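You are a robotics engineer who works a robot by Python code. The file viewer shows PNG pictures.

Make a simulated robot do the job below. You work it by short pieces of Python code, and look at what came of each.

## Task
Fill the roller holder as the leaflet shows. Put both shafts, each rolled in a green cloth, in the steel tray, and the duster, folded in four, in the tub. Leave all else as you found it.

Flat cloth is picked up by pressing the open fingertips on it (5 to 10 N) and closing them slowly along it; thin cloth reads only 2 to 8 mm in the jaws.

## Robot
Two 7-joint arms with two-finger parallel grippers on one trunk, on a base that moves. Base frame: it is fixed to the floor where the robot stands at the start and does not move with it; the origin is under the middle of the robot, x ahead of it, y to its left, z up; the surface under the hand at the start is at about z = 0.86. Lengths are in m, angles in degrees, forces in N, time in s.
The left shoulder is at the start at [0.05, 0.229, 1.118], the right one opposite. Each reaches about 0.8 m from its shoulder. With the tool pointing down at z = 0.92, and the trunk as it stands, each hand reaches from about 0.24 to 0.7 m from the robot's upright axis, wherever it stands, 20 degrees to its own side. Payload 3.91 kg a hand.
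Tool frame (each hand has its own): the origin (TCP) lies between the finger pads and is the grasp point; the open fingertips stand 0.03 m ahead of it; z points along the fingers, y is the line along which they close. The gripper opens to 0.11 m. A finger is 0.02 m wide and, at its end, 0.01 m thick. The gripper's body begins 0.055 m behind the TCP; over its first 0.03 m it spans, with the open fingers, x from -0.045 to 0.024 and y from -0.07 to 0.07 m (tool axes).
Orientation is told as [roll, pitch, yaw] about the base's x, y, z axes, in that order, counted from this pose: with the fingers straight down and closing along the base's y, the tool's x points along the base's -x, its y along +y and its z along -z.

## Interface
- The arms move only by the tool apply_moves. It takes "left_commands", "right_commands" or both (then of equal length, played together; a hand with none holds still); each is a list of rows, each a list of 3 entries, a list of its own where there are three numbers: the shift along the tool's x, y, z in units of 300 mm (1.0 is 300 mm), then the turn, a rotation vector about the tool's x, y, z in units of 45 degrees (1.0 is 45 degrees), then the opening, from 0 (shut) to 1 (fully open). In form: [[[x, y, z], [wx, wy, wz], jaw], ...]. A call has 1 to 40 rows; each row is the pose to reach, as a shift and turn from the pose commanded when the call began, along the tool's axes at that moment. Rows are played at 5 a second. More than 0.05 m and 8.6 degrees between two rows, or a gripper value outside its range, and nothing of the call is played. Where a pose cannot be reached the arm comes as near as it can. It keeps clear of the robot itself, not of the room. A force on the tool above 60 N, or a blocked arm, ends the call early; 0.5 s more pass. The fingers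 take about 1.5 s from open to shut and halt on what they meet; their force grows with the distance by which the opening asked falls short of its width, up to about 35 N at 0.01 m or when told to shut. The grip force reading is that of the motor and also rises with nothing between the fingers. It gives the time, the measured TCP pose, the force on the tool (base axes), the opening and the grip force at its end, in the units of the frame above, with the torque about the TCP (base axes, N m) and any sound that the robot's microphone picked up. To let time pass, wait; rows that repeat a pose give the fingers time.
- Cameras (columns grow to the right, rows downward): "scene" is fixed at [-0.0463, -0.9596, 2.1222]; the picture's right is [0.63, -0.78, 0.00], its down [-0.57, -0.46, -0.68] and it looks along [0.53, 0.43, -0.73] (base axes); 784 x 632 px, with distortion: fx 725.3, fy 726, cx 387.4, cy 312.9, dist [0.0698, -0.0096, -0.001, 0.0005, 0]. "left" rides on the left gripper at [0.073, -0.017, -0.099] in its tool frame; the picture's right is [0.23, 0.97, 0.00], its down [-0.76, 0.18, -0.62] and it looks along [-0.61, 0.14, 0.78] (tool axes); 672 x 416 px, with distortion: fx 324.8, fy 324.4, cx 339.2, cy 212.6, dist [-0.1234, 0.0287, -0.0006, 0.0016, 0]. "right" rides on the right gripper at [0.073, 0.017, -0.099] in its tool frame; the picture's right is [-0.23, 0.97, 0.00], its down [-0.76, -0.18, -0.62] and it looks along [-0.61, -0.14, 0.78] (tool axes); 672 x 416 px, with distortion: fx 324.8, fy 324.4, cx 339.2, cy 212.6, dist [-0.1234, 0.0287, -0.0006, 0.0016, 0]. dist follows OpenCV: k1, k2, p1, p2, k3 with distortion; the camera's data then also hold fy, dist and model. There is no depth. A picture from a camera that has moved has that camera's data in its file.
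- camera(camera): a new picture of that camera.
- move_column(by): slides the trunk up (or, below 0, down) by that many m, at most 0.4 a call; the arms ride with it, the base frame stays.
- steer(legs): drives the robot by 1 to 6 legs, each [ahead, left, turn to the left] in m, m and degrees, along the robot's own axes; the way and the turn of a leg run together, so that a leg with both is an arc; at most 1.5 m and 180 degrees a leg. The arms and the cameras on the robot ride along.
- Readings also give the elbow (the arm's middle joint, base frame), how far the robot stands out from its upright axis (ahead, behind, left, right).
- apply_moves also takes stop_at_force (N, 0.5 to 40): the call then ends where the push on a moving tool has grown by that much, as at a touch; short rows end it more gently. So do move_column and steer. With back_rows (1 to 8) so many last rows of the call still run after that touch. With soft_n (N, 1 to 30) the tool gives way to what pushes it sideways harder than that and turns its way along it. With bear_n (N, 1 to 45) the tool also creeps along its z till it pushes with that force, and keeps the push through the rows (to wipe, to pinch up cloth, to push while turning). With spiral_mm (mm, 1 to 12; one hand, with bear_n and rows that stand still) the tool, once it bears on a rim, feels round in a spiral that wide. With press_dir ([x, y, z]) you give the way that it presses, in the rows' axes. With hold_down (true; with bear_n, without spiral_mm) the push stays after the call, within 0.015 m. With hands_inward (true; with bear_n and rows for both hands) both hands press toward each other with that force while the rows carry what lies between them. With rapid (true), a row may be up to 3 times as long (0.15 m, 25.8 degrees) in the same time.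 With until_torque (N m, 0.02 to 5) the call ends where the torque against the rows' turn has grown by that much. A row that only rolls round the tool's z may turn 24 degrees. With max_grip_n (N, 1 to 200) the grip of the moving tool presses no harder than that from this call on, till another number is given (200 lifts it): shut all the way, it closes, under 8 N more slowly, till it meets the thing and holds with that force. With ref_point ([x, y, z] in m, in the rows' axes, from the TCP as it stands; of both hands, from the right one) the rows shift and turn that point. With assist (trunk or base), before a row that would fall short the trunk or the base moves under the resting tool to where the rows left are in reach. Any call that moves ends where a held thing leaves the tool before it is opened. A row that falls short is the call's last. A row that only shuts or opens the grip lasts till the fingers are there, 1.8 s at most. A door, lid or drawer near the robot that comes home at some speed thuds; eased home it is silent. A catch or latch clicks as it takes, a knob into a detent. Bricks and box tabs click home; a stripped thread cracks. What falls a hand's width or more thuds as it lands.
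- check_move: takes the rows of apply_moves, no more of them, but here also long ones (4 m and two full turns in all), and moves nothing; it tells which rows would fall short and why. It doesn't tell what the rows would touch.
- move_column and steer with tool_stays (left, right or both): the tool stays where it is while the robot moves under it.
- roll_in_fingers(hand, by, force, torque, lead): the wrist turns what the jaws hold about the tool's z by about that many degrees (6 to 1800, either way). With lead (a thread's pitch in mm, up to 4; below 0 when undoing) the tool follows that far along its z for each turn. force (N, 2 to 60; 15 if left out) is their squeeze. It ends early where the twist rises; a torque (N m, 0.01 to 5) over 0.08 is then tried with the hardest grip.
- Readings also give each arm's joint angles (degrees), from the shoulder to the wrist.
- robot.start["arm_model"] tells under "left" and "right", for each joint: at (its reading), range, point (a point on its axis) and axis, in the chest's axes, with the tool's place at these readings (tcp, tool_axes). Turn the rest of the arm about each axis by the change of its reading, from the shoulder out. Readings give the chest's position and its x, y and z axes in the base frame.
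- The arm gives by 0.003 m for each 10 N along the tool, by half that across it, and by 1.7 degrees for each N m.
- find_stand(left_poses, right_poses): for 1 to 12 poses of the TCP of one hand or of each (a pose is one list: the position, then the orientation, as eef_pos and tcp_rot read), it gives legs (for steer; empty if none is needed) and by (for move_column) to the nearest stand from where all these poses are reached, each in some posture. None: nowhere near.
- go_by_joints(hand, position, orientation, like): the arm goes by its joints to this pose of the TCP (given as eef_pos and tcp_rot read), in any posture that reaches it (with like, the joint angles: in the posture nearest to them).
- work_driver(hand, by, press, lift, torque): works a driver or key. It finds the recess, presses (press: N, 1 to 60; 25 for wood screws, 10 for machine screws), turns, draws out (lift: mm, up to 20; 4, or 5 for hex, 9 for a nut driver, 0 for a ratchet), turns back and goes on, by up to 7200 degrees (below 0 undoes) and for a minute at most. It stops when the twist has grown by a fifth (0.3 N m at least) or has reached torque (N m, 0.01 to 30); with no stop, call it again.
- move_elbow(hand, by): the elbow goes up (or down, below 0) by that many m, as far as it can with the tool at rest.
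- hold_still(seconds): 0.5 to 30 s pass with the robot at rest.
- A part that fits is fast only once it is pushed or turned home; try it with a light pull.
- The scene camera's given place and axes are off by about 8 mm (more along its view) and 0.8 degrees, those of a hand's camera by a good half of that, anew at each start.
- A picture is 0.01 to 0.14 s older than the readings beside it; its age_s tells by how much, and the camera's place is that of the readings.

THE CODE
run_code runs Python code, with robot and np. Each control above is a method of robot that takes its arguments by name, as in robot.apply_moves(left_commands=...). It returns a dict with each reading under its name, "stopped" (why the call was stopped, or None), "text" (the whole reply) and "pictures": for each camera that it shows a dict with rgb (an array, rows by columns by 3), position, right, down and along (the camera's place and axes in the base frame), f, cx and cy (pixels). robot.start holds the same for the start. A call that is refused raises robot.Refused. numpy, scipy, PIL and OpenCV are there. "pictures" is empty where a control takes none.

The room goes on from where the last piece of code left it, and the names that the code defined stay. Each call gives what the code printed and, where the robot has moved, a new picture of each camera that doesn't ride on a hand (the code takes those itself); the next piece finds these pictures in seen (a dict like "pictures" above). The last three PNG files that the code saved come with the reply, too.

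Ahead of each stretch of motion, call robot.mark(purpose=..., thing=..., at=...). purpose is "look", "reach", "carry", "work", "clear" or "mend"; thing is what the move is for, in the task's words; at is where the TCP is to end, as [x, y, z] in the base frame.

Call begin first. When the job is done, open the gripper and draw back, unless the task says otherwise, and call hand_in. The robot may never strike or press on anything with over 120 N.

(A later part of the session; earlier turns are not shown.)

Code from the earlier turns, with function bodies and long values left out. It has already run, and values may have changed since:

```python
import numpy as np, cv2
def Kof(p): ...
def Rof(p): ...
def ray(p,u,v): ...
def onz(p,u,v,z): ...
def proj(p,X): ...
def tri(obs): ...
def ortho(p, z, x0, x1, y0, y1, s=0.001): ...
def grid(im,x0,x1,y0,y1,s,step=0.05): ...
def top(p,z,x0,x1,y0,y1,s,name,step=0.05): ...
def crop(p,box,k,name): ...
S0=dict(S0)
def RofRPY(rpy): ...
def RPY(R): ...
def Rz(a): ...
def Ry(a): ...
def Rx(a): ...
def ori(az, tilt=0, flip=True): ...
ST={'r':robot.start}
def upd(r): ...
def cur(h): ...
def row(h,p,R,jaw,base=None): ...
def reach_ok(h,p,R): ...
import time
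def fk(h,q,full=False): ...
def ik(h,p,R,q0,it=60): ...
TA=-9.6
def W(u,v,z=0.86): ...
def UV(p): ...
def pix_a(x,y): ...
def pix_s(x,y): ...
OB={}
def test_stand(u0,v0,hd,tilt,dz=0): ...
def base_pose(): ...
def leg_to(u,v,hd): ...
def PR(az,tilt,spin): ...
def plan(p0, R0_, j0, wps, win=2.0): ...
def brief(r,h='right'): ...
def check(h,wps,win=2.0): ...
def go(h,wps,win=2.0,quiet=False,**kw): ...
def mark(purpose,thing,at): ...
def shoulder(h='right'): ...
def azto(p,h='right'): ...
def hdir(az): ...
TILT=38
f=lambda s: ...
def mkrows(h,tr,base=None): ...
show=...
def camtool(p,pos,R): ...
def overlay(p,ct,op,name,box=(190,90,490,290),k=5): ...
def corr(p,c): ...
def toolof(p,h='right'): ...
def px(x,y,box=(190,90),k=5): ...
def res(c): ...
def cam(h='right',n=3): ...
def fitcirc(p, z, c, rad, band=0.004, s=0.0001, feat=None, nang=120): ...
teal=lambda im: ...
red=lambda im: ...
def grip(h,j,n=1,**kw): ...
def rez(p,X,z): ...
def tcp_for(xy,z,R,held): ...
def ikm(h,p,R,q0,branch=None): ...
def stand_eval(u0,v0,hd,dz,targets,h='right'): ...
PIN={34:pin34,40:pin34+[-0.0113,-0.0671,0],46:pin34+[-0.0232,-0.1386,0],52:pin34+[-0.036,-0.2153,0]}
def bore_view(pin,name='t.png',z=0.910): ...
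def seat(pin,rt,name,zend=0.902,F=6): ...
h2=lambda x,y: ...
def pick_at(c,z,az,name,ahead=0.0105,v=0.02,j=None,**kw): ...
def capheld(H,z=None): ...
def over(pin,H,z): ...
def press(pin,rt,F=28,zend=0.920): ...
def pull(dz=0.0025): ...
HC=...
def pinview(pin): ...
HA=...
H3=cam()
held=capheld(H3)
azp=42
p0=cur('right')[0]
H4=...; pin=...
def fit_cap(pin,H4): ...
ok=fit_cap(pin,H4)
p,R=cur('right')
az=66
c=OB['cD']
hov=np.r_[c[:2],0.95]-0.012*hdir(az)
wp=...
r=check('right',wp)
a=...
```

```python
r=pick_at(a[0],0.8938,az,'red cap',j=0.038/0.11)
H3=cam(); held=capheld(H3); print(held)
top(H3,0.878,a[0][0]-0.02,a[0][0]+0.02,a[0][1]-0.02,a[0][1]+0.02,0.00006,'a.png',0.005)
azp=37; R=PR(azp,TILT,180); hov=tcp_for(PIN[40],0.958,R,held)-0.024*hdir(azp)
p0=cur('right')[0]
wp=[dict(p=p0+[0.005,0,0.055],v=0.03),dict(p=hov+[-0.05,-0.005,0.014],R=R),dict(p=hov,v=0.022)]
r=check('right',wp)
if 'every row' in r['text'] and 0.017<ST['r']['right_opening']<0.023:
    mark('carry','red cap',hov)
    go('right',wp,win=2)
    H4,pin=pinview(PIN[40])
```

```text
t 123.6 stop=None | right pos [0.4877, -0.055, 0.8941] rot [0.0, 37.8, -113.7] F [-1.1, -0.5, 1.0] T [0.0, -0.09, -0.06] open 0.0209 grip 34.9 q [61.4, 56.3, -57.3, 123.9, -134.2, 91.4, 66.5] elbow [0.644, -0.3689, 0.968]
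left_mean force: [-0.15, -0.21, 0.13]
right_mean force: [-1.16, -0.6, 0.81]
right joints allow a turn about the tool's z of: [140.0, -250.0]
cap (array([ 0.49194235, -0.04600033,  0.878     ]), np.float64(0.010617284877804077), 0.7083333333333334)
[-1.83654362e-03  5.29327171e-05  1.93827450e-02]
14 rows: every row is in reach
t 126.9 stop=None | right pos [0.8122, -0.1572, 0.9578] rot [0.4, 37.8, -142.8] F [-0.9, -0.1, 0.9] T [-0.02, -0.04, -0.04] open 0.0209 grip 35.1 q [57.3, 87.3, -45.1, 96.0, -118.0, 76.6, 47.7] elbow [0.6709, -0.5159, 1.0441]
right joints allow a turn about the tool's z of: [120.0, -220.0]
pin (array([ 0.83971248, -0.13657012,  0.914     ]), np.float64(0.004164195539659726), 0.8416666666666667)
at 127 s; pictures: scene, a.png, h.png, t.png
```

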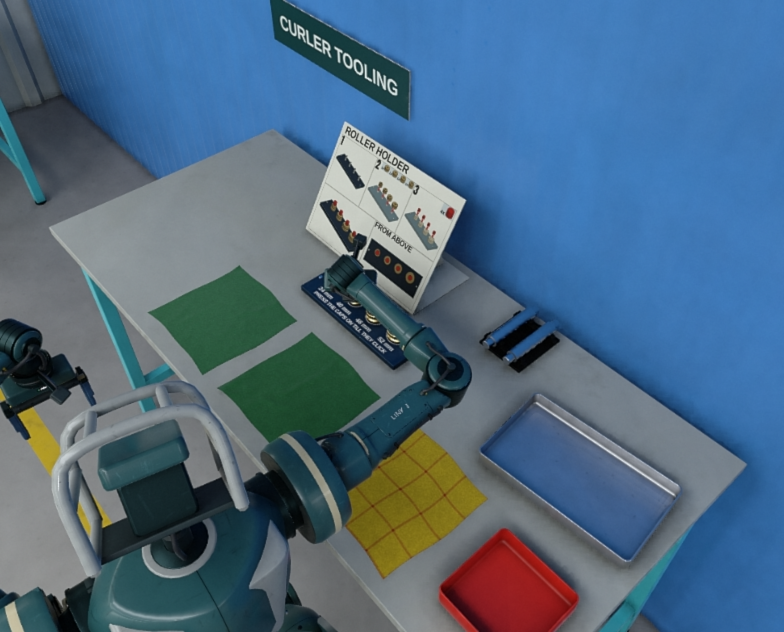

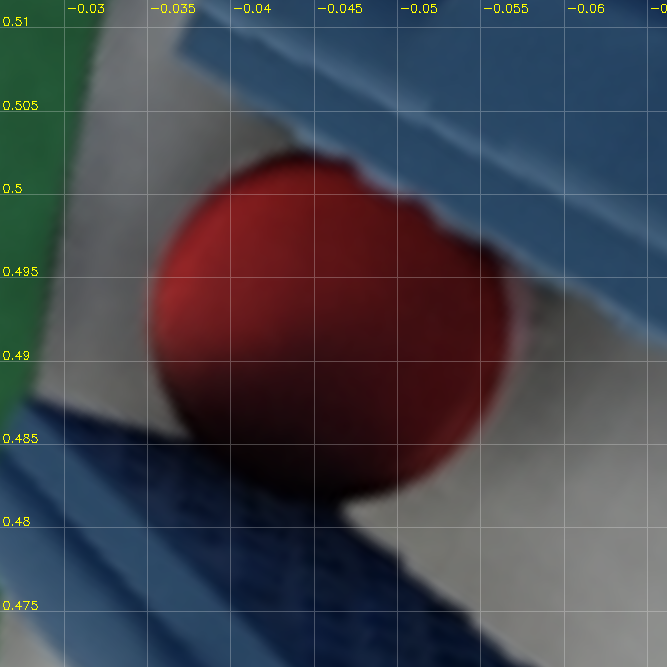

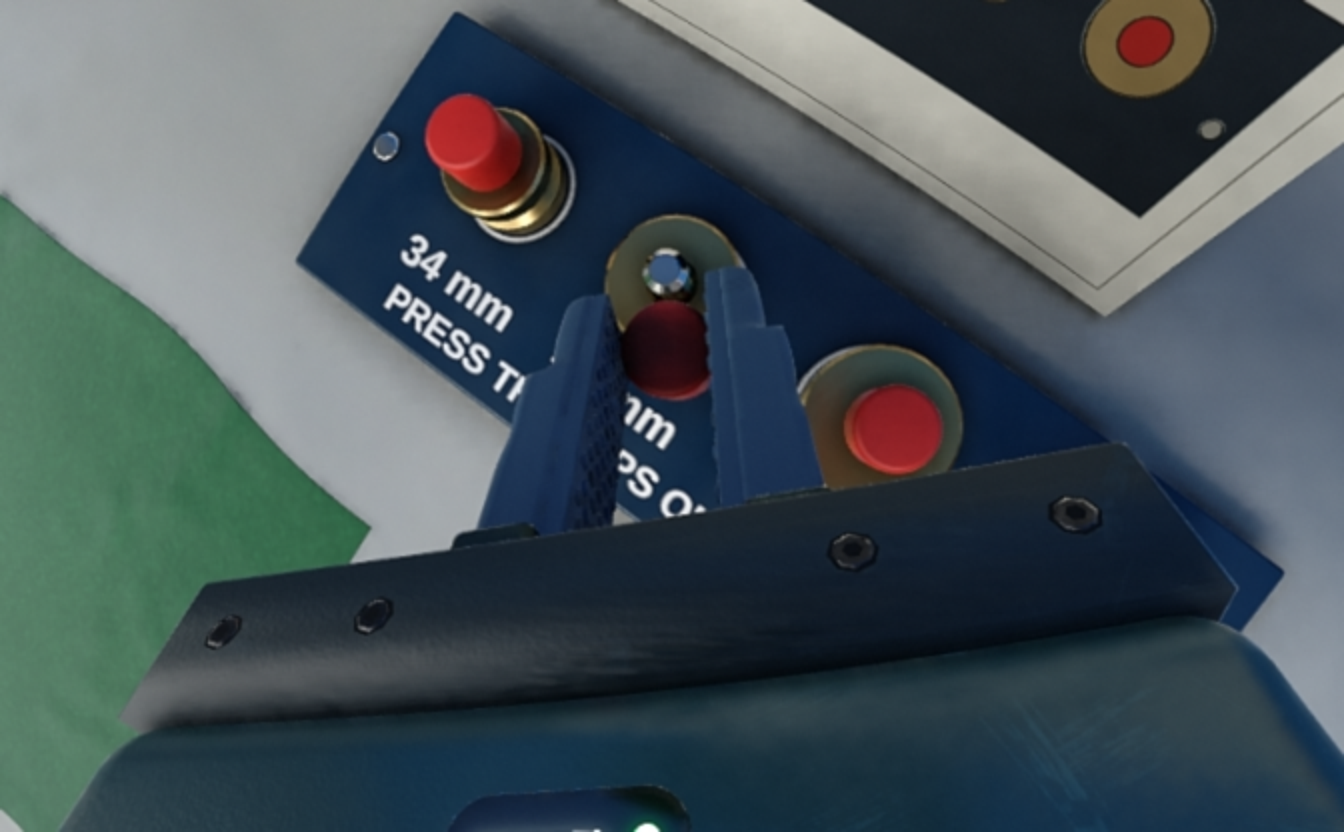

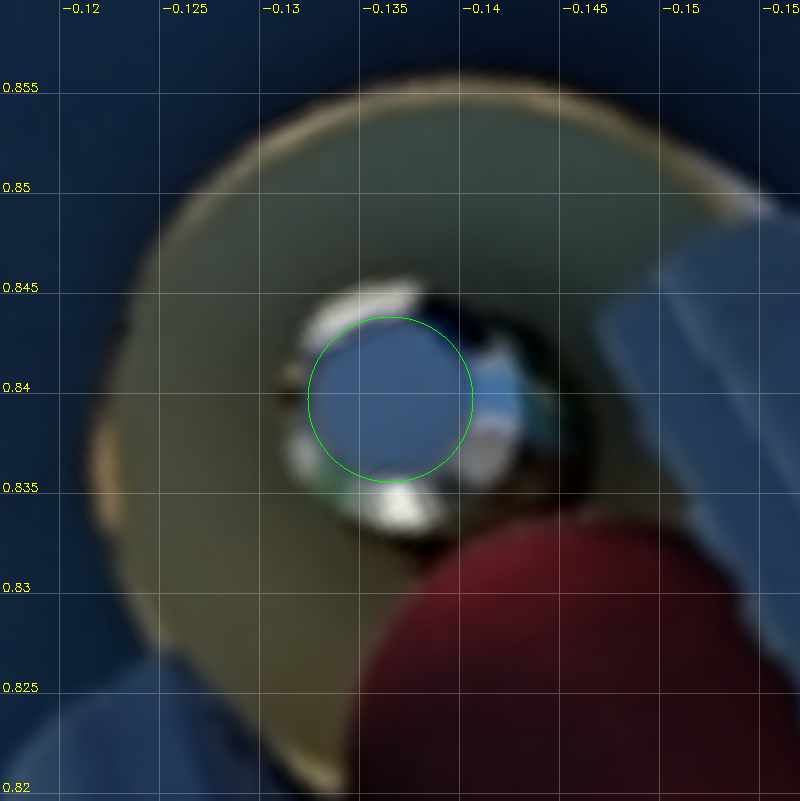

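```python
PIN[40]=pin
ok=fit_cap(pin,H4); print(ok)
def orthoUV(p,z,u0,u1,v0,v1,s):
    q=dict(p); q['position']=UV(p['position'])
    for k in('right','down','along'): q[k]=UV(p[k])
    return q
def topUV(p,z,u0,u1,v0,v1,s,name,step=0.02): top(orthoUV(p,z,u0,u1,v0,v1,s),z,u0,u1,v0,v1,s,name,step)
topUV(HC,0.885,0.95,1.2,-0.45,-0.25,0.0003,'t.png',0.01)
topUV(S0,0.86,0.4,0.8,-0.62,0.36,0.0006,'a.png',0.05)
```

```text
left over [-0.28056245 -0.15571172]
t 130.8 stop=None | right pos [0.8306, -0.1434, 0.9378] rot [-0.3, 39.5, -143.4] F [-0.8, -1.4, 26.7] T [0.03, -0.21, 0.0] open 0.0209 grip 34.8 q [55.0, 84.6, -45.8, 91.0, -120.8, 71.1, 47.0] elbow [0.6719, -0.5049, 1.034]
right joints allow a turn about the tool's z of: [120.0, -220.0]
heard: snap
t 131.7 stop=None | right pos [0.8313, -0.1427, 0.9381] rot [0.1, 37.7, -143.1] F [-2.1, -3.4, -3.1] T [0.06, -0.02, -0.03] open 0.0209 grip 35.5 q [56.2, 83.6, -45.1, 90.0, -120.0, 74.0, 45.3] elbow [0.672, -0.5, 1.032]
left_mean force: [-0.23, -0.19, -0.06]
right_mean force: [-2.0, -3.17, -2.27]
right joints allow a turn about the tool's z of: [130.0, -210.0]
rose mm [0.7 0.7 0.3]
True
at 132 s; pictures: scene, t.png, a.png
```

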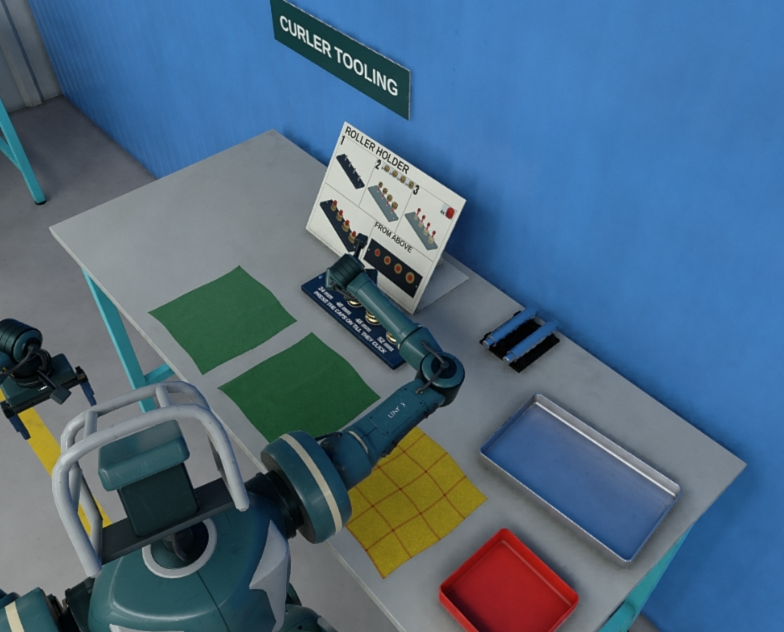

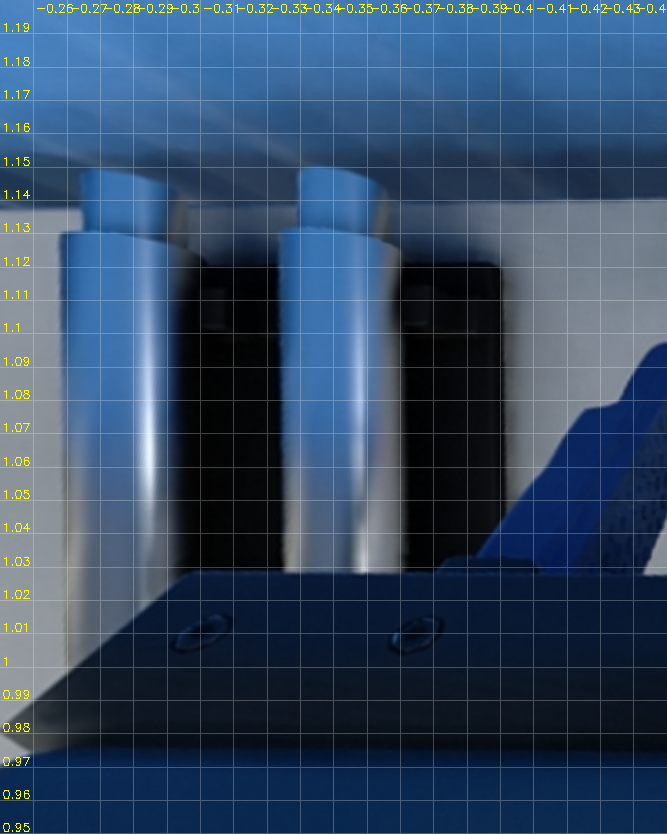

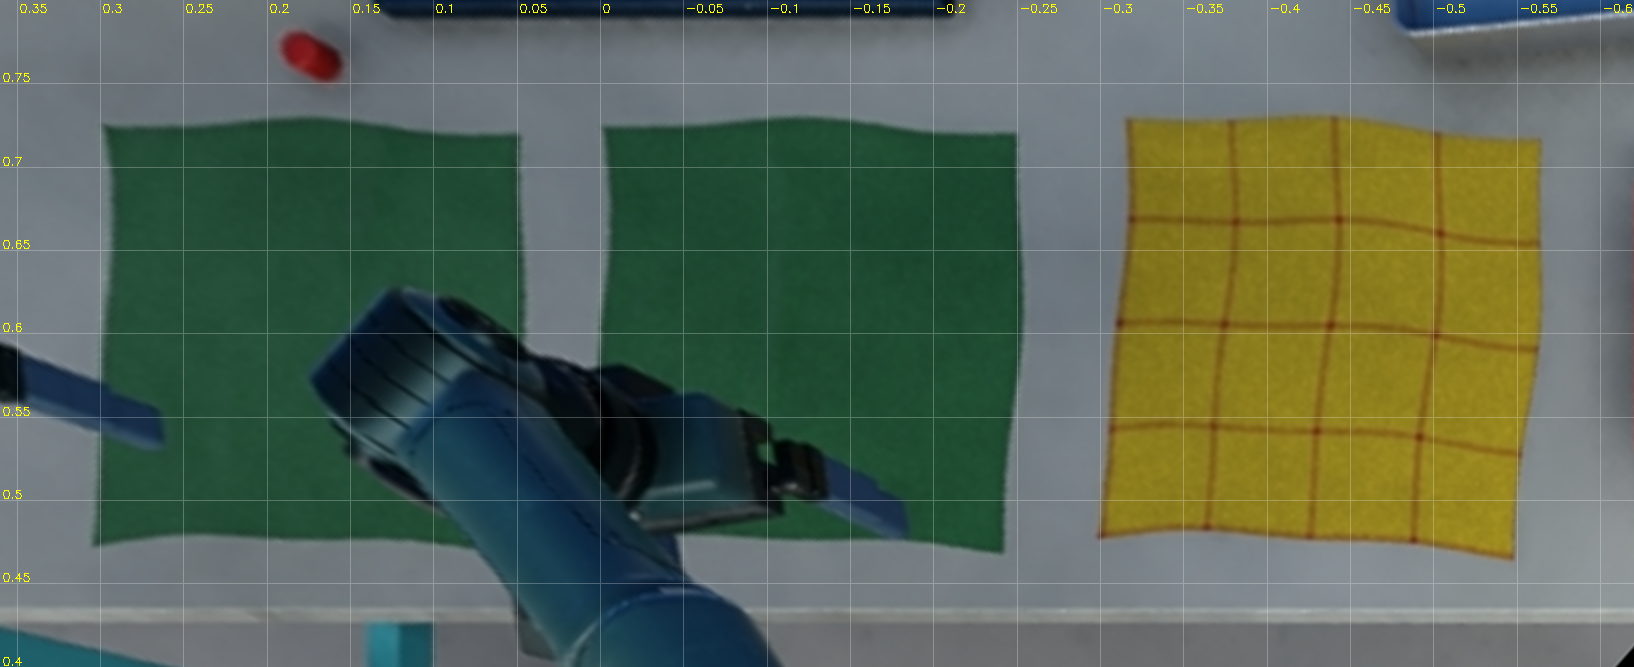

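```python
T2=20
for n,(u,v,a_) in dict(s1=(1.058,-0.295,TA),G1=(0.58,0.18,TA+90),G2=(0.58,-0.118,TA+90)).items():
    c,hd=base_pose(); R=PR(a_,T2,180); p=W(u,v,0.90)-0.008*hdir(a_)
    q,e,m=ikm('right',Rz(-hd)@(p-c),Rz(-hd)@R,[70,80,-60,90,-120,75,45]); print(n,q.round(),round(e,2),round(m),(c+Rz(hd)@fk('right',q,True)[2][3]).round(3))
p,R=cur('right')
hov=W(1.058,-0.296,0.965)-0.012*hdir(TA)
wp=[dict(p=p+[0,0,0.04]-0.015*hdir(37),v=0.03,j=0.046/0.11),
    dict(p=W(0.86,-0.26,0.99),R=PR(5,30,180)),
    dict(p=hov+[-0.02,0,0.012],R=PR(TA,T2,180)),dict(p=hov,v=0.02)]
r=check('right',wp)
if 'every row' in r['text']:
    mark('clear','red cap',cur('right')[0]+[0,0,0.04]); grip('right',0.04/0.11)
    mark('reach','shaft',W(1.05,-0.296,0.908)); go('right',wp,win=2)
    H1=cam(); show(H1); HS1=H1
    topUV(H1,0.887,0.93,1.18,-0.42,-0.22,0.00025,'t.png',0.01)
    crop(cam('scene',4),(290,250,450,380),6,'a.png')
```

```text
s1 [ 57. 103. -64.  55. -93.  73.  41.] 0.0 42 [ 0.651 -0.585  1.083]
G1 [  87.   43.  -78.   65. -102.   79.   18.] 0.0 36 [ 0.611 -0.288  1.038]
G2 [ 66.  97. -59. 137. -96.  77.  38.] 0.0 7 [ 0.661 -0.56   1.064]
15 rows: every row is in reach
t 132.7 stop=None | right pos [0.8312, -0.1426, 0.9383] rot [-0.1, 37.9, -143.2] F [-0.9, 0.1, 0.8] T [-0.04, -0.05, -0.05] open 0.04 grip 0.0 q [55.9, 83.8, -45.1, 90.2, -119.9, 73.5, 45.5] elbow [0.6719, -0.501, 1.0323]
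left_mean force: [-0.21, -0.24, -0.16]
right_mean force: [-0.99, -0.36, 0.6]
right joints allow a turn about the tool's z of: [130.0, -210.0]
t 136.1 stop=None | right pos [0.9832, -0.4648, 0.9673] rot [0.2, 20.0, 170.8] F [-0.2, 0.9, 0.5] T [-0.1, -0.02, -0.03] open 0.0463 grip 0.0 q [52.7, 102.7, -45.9, 52.3, -100.9, 84.8, 37.8] elbow [0.652, -0.58, 1.0911]
right joints allow a turn about the tool's z of: [130.0, -210.0]
at 136 s; pictures: scene, h.png, t.png, a.png
```

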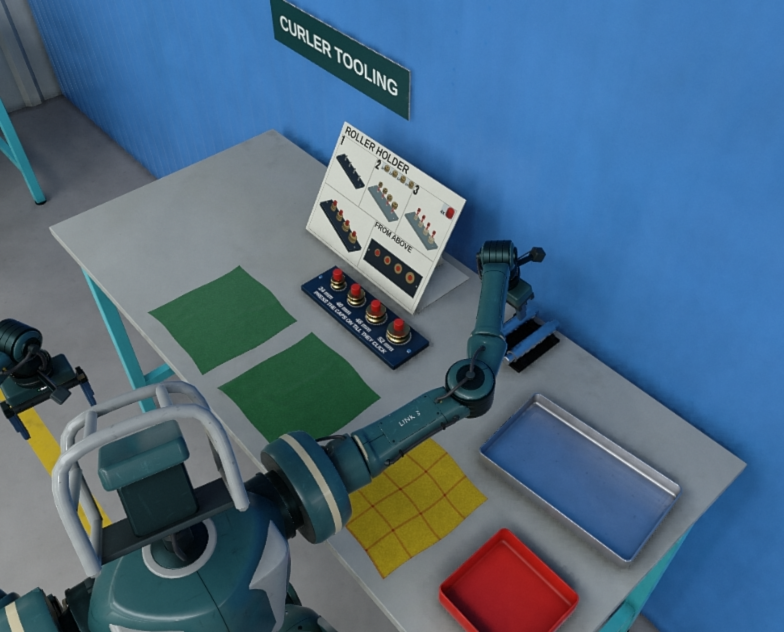

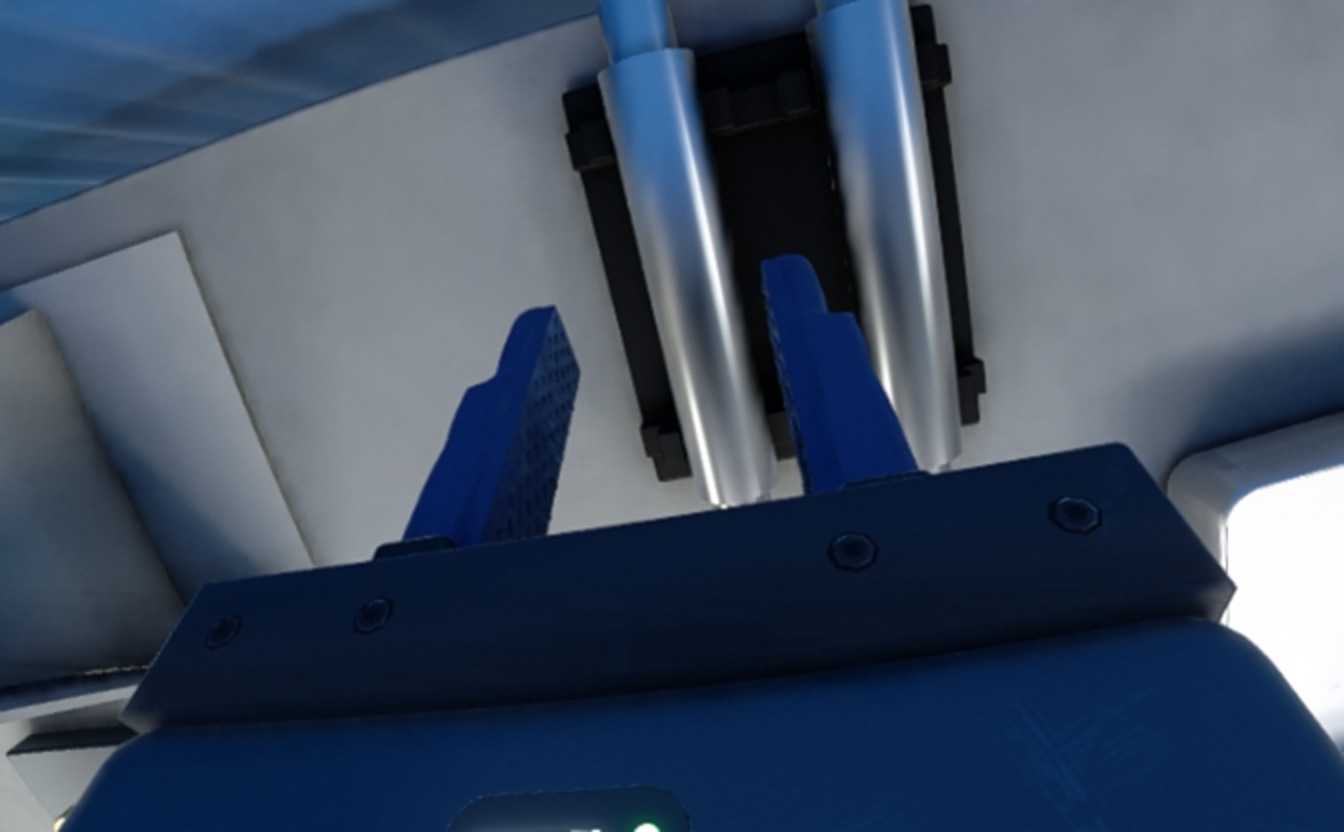

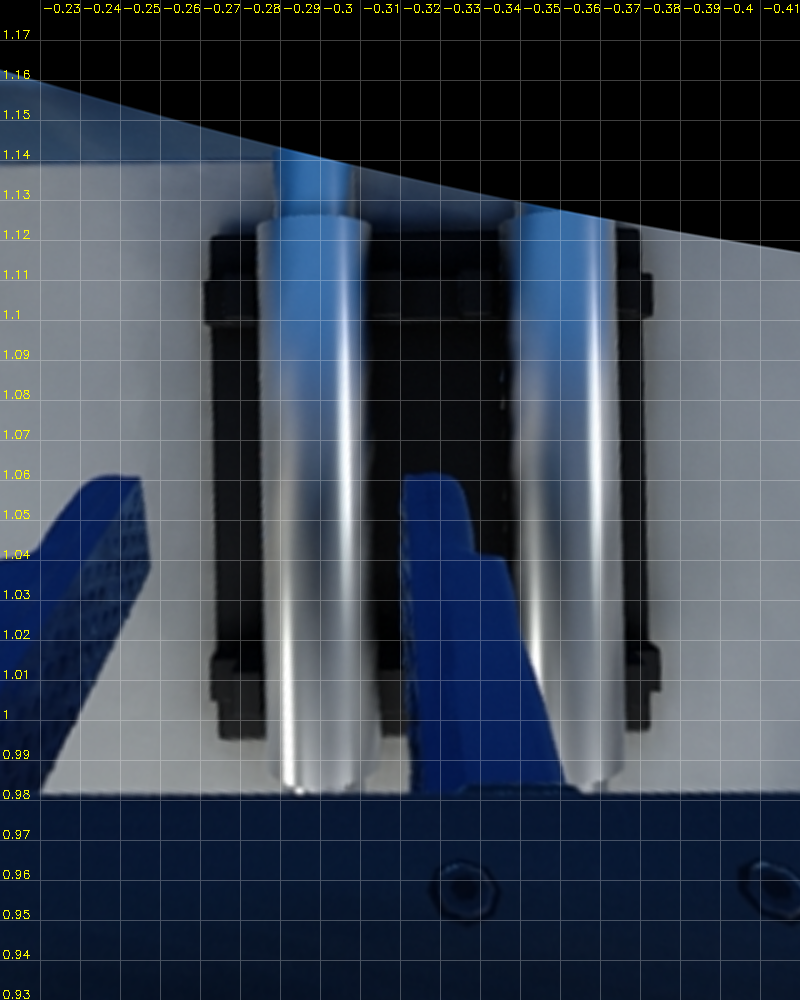

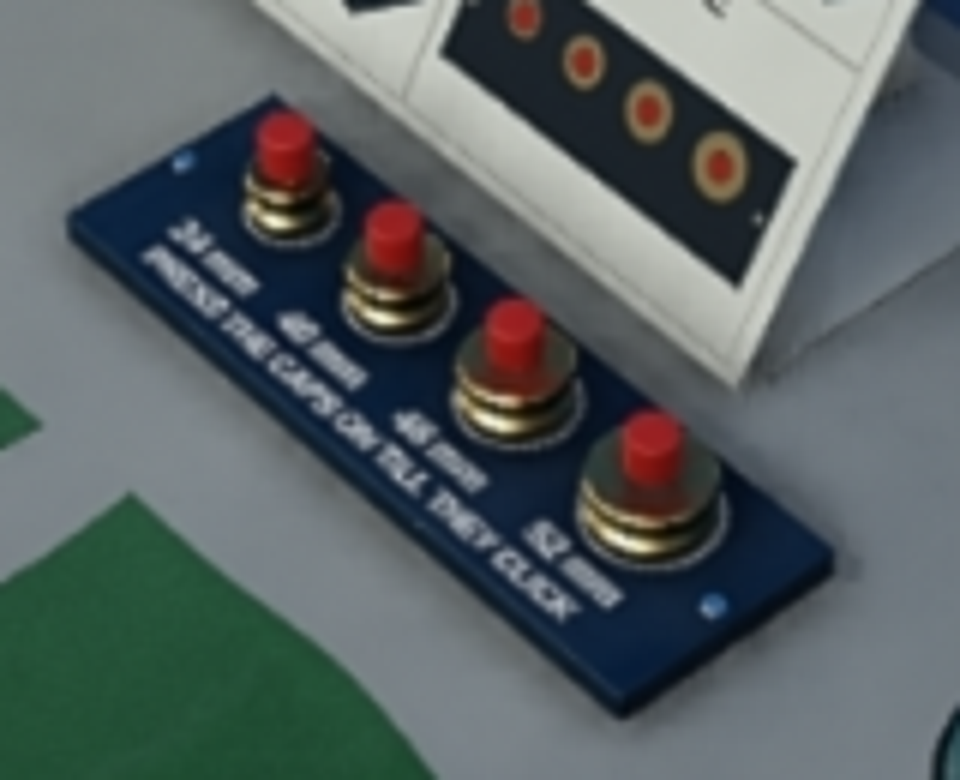

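```python
azs=TA+0.9; R=PR(azs,T2,180)
g=W(1.0585,-0.2995,0.909)-0.008*hdir(azs)+[0,0.0008,0]
mark('reach','shaft',g)
go('right',[dict(p=g+[0,0,0.028],R=R,v=0.02,j=0.044/0.11),dict(p=g,v=0.012)],quiet=True)
r=grip('right',0)
H3=cam(); show(H3,'a.png')
p0=cur('right')[0]; azg=TA+90; RG=PR(azg,T2,180)
hov=W(0.578,0.18,0.95)-0.008*hdir(azg)
wp=[dict(p=p0+[0,0,0.035],v=0.018),dict(p=p0+[-0.03,0.005,0.08],v=0.03),
    dict(p=W(0.75,-0.22,1.0),R=PR(TA+35,T2,180)),
    dict(p=W(0.60,0.05,0.985),R=PR(TA+82,T2,180)),dict(p=hov,R=RG,v=0.035)]
r=check('right',wp)
if 'every row' in r['text'] and 0.024<ST['r']['right_opening']<0.031:
    mark('carry','shaft',hov); go('right',wp,win=3)
    H4=cam(); show(H4)
    topUV(H4,0.86,0.42,0.78,0.0,0.36,0.0004,'t.png',0.02)
```

```text
t 138.4 stop=None | right pos [0.986, -0.4702, 0.9096] rot [-0.1, 19.8, 171.2] F [-0.8, 0.1, 0.4] T [-0.07, -0.07, 0.01] open 0.0275 grip 35.0 q [54.3, 104.0, -61.9, 54.2, -91.7, 73.6, 39.2] elbow [0.6489, -0.587, 1.088]
left_mean force: [-0.2, -0.29, 0.07]
right_mean force: [-0.4, 0.19, 0.37]
right joints allow a turn about the tool's z of: [130.0, -210.0]
24 rows: every row is in reach
t 144.4 stop=None | right pos [0.5999, 0.0741, 0.9476] rot [0.3, 19.9, -99.6] F [-0.2, -0.6, -6.9] T [0.02, -0.02, 0.01] open 0.0274 grip 34.7 q [79.6, 37.1, -51.5, 63.5, -118.7, 94.7, 13.2] elbow [0.593, -0.268, 1.012]
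right joints allow a turn about the tool's z of: [170.0, -190.0]
at 144 s; pictures: scene, a.png, h.png, t.png
```

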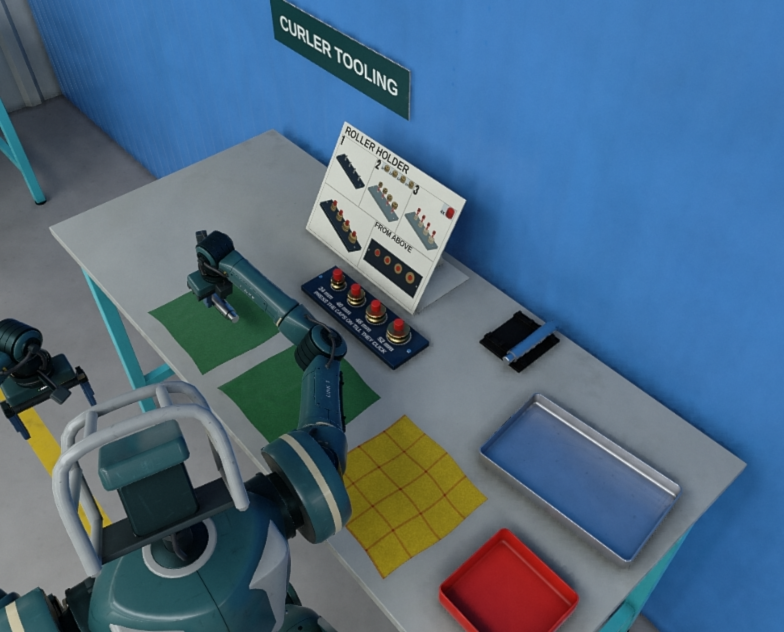

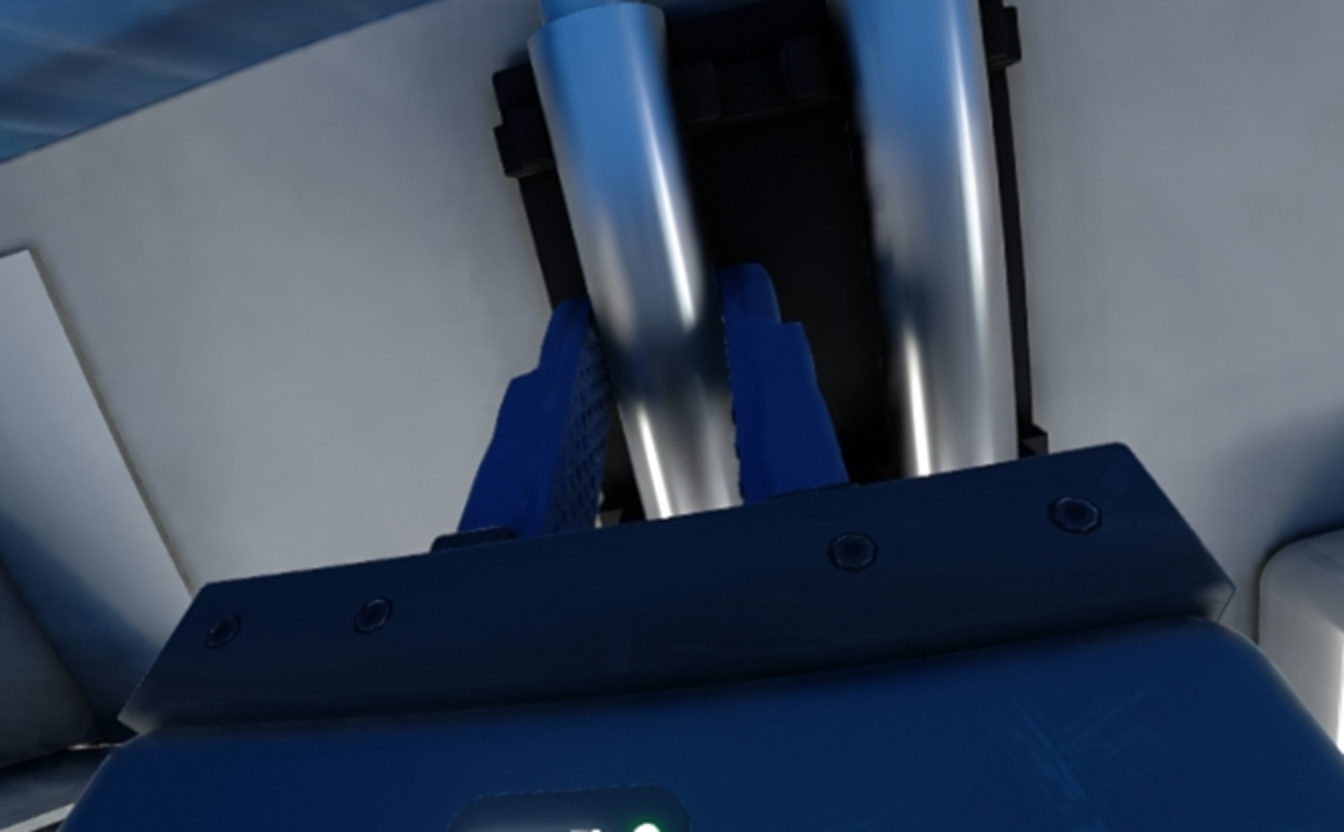

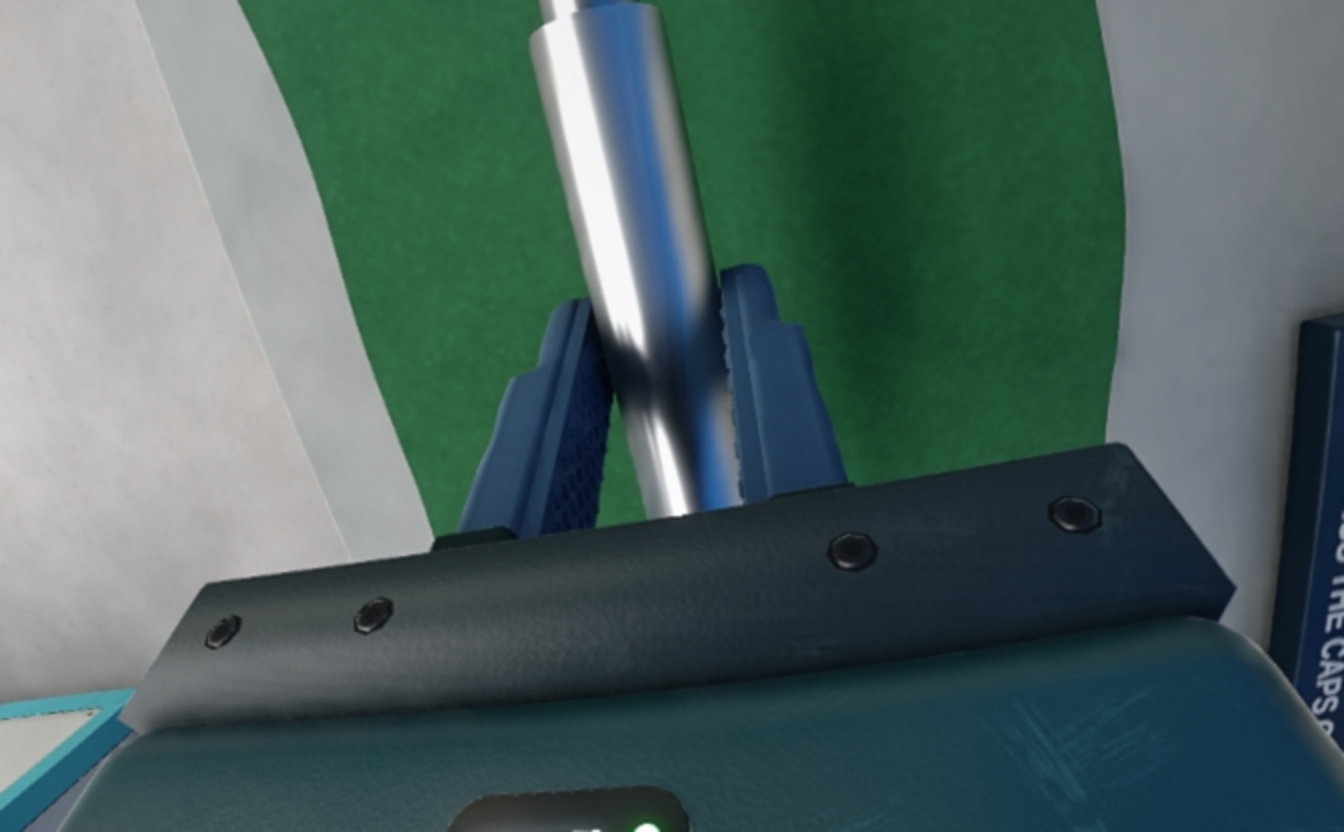

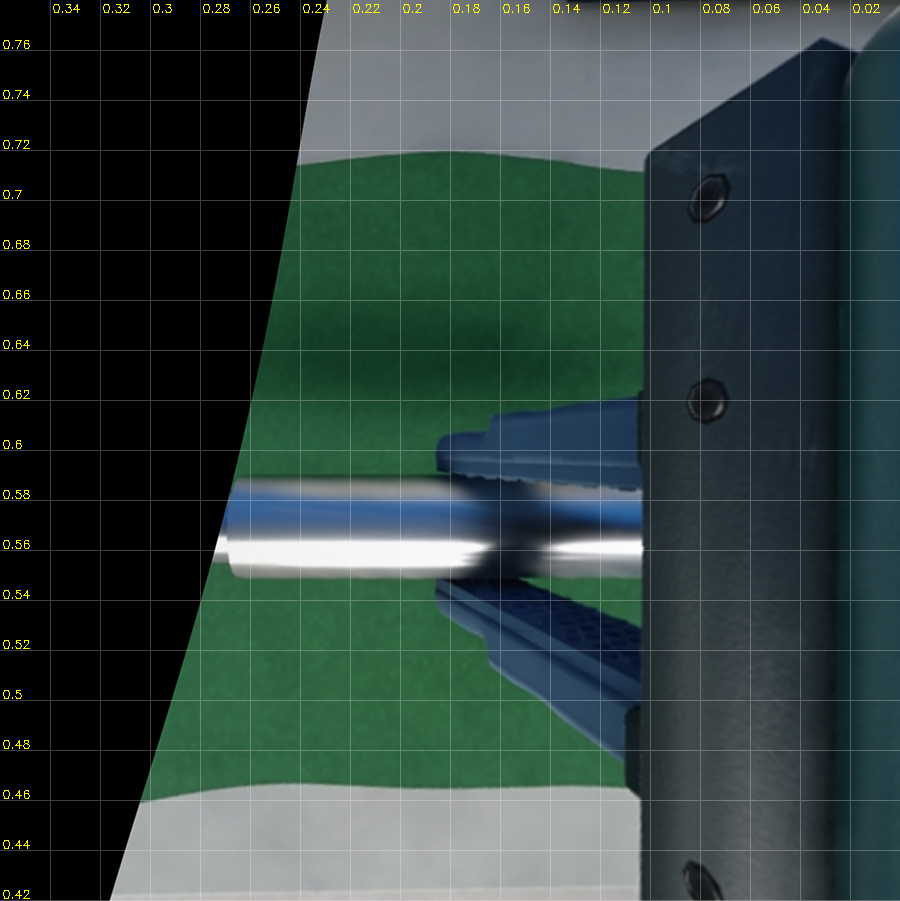

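```python
def lay(u,v,name='shaft'):
    g=W(u,v,0.89)-0.008*hdir(azg)
    mark('carry',name,g+[0,0,0.007])
    go('right',[dict(p=g+[0,0,0.022],R=RG,v=0.02)],quiet=True)
    return go('right',[dict(p=g,v=0.004)],win=1,stop_at_force=6)
r=lay(0.572,0.183)
```

```text
t 147.8 stop=stopped in row 7 (right hand): the force on the tool changed by as much as was asked; the commanded pose now lies on the row's line, as far along as the tool got | right pos [0.5925, 0.0775, 0.8947] rot [0.2, 20.1, -99.7] F [-0.8, -0.7, -3.7] T [0.07, -0.03, 0.0] open 0.0274 grip 34.6 q [73.7, 37.6, -52.6, 65.6, -119.6, 89.1, 15.0] elbow [0.5931, -0.2751, 0.986]
right joints allow a turn about the tool's z of: [170.0, -190.0]
stopped in row 7 (right hand): the force on the tool changed by as much as was asked; the commanded pose now lies on the row's line, as far along as the tool got
at 148 s; pictures: scene
```

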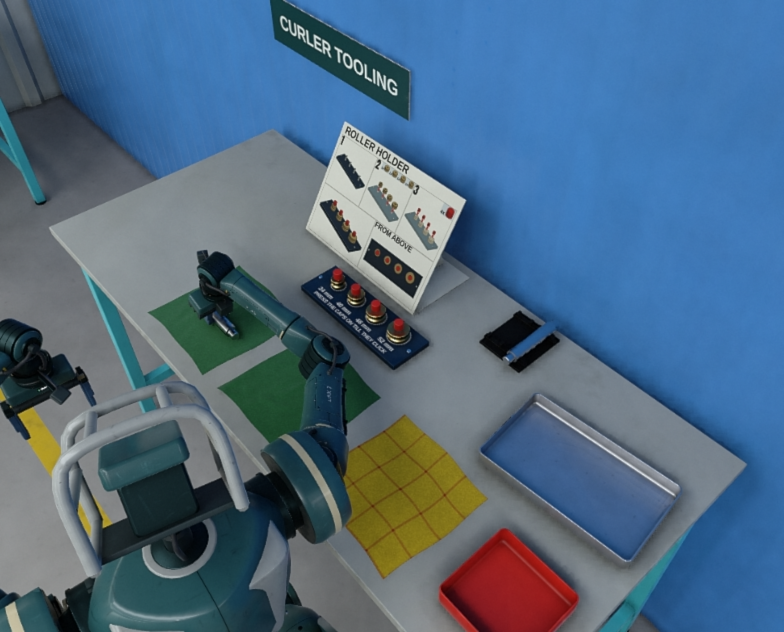

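```python
mark('clear','shaft',cur('right')[0]+[0,0,0.05]); grip('right',0.044/0.11)
Ha=cam(n=1); time.sleep(0.5); Hb=cam(n=1); show(Hb)
print(np.abs(Ha['rgb'].astype(float)-Hb['rgb']).mean())
topUV(Hb,0.874,0.50,0.64,0.1,0.3,0.00025,'t.png',0.01)
```

```text
t 149.1 stop=None | right pos [0.5926, 0.0775, 0.8937] rot [0.2, 20.0, -99.7] F [-0.5, -0.5, 0.3] T [0.06, -0.06, -0.01] open 0.0445 grip 0.1 q [73.6, 37.6, -52.6, 65.5, -119.7, 89.0, 14.9] elbow [0.5931, -0.2751, 0.986]
left_mean force: [-0.12, -0.43, -0.31]
right_mean force: [-0.53, -0.56, -0.62]
right joints allow a turn about the tool's z of: [170.0, -190.0]
0.8795310592185592
at 149 s; pictures: scene, h.png, t.png
```

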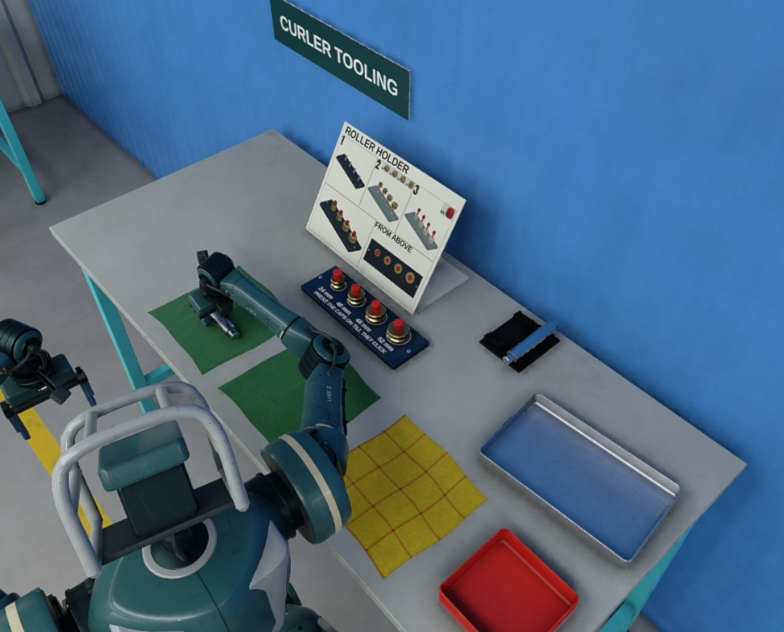

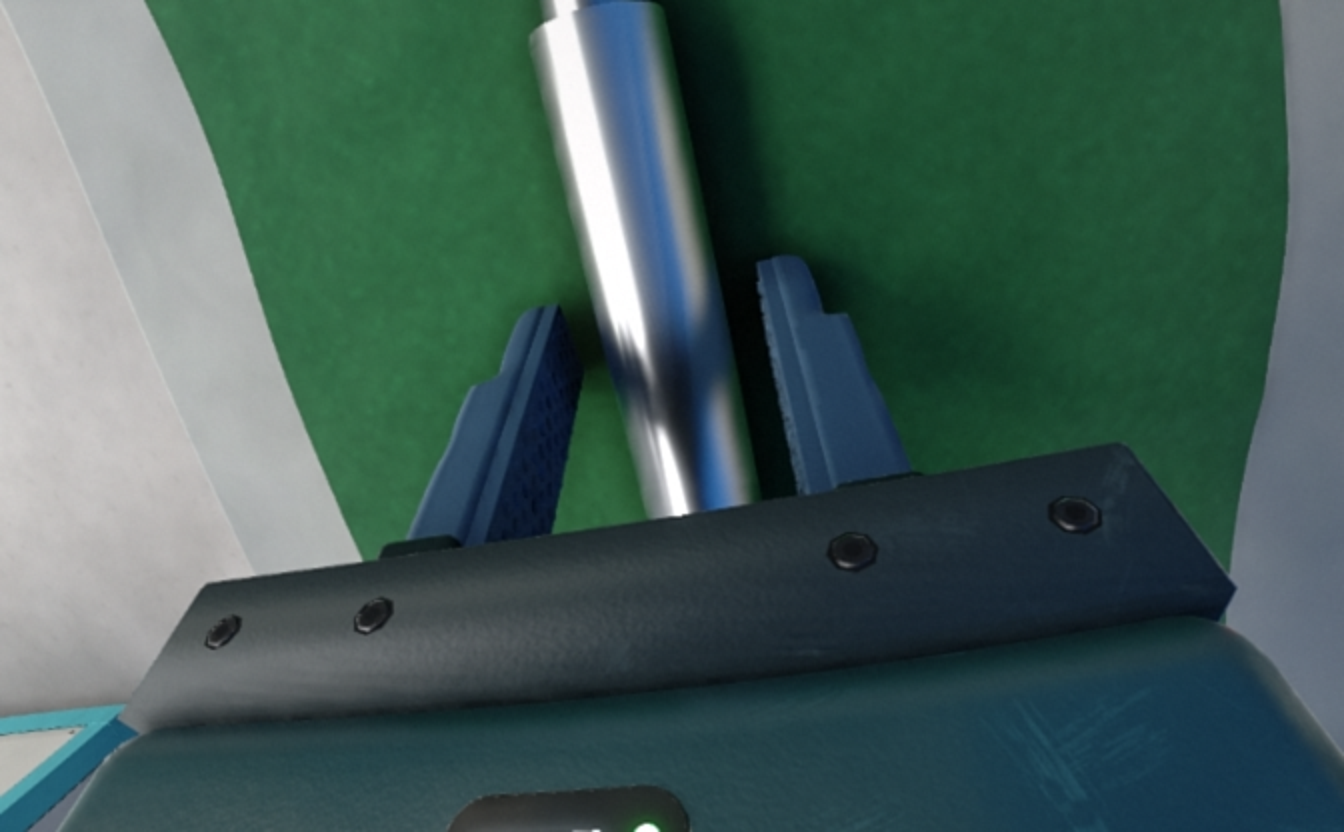

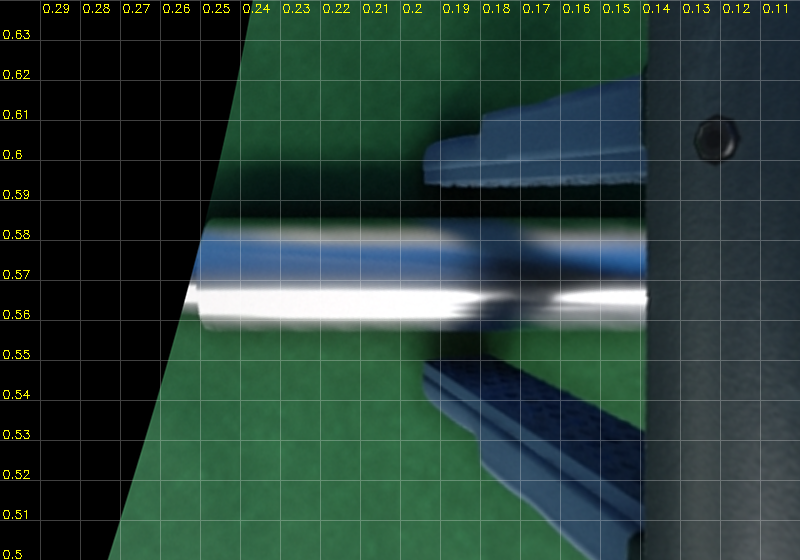

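```python
p,R=cur('right')
hov=W(1.0585,-0.3605,0.955)-0.008*hdir(azs)
wp=[dict(p=p+[0,-0.005,0.065],v=0.028),
    dict(p=W(0.72,-0.12,0.995),R=PR(TA+50,T2,180)),
    dict(p=hov+[-0.03,0.01,0.022],R=PR(azs,T2,180)),dict(p=hov,v=0.025)]
r=check('right',wp)
if 'every row' in r['text']:
    mark('reach','shaft',W(1.05,-0.36,0.909)); go('right',wp,win=2)
    H1=cam(); show(H1)
    topUV(H1,0.887,0.93,1.18,-0.45,-0.27,0.00025,'t.png',0.01)
```

```text
23 rows: every row is in reach
t 154.2 stop=None | right pos [0.9772, -0.5301, 0.9523] rot [-0.1, 19.8, 171.5] F [-0.4, 0.6, 0.1] T [-0.07, -0.05, -0.03] open 0.0445 grip 0.0 q [59.5, 111.4, -62.9, 55.2, -90.7, 77.8, 32.3] elbow [0.631, -0.6202, 1.103]
right joints allow a turn about the tool's z of: [140.0, -200.0]
at 154 s; pictures: scene, h.png, t.png
```

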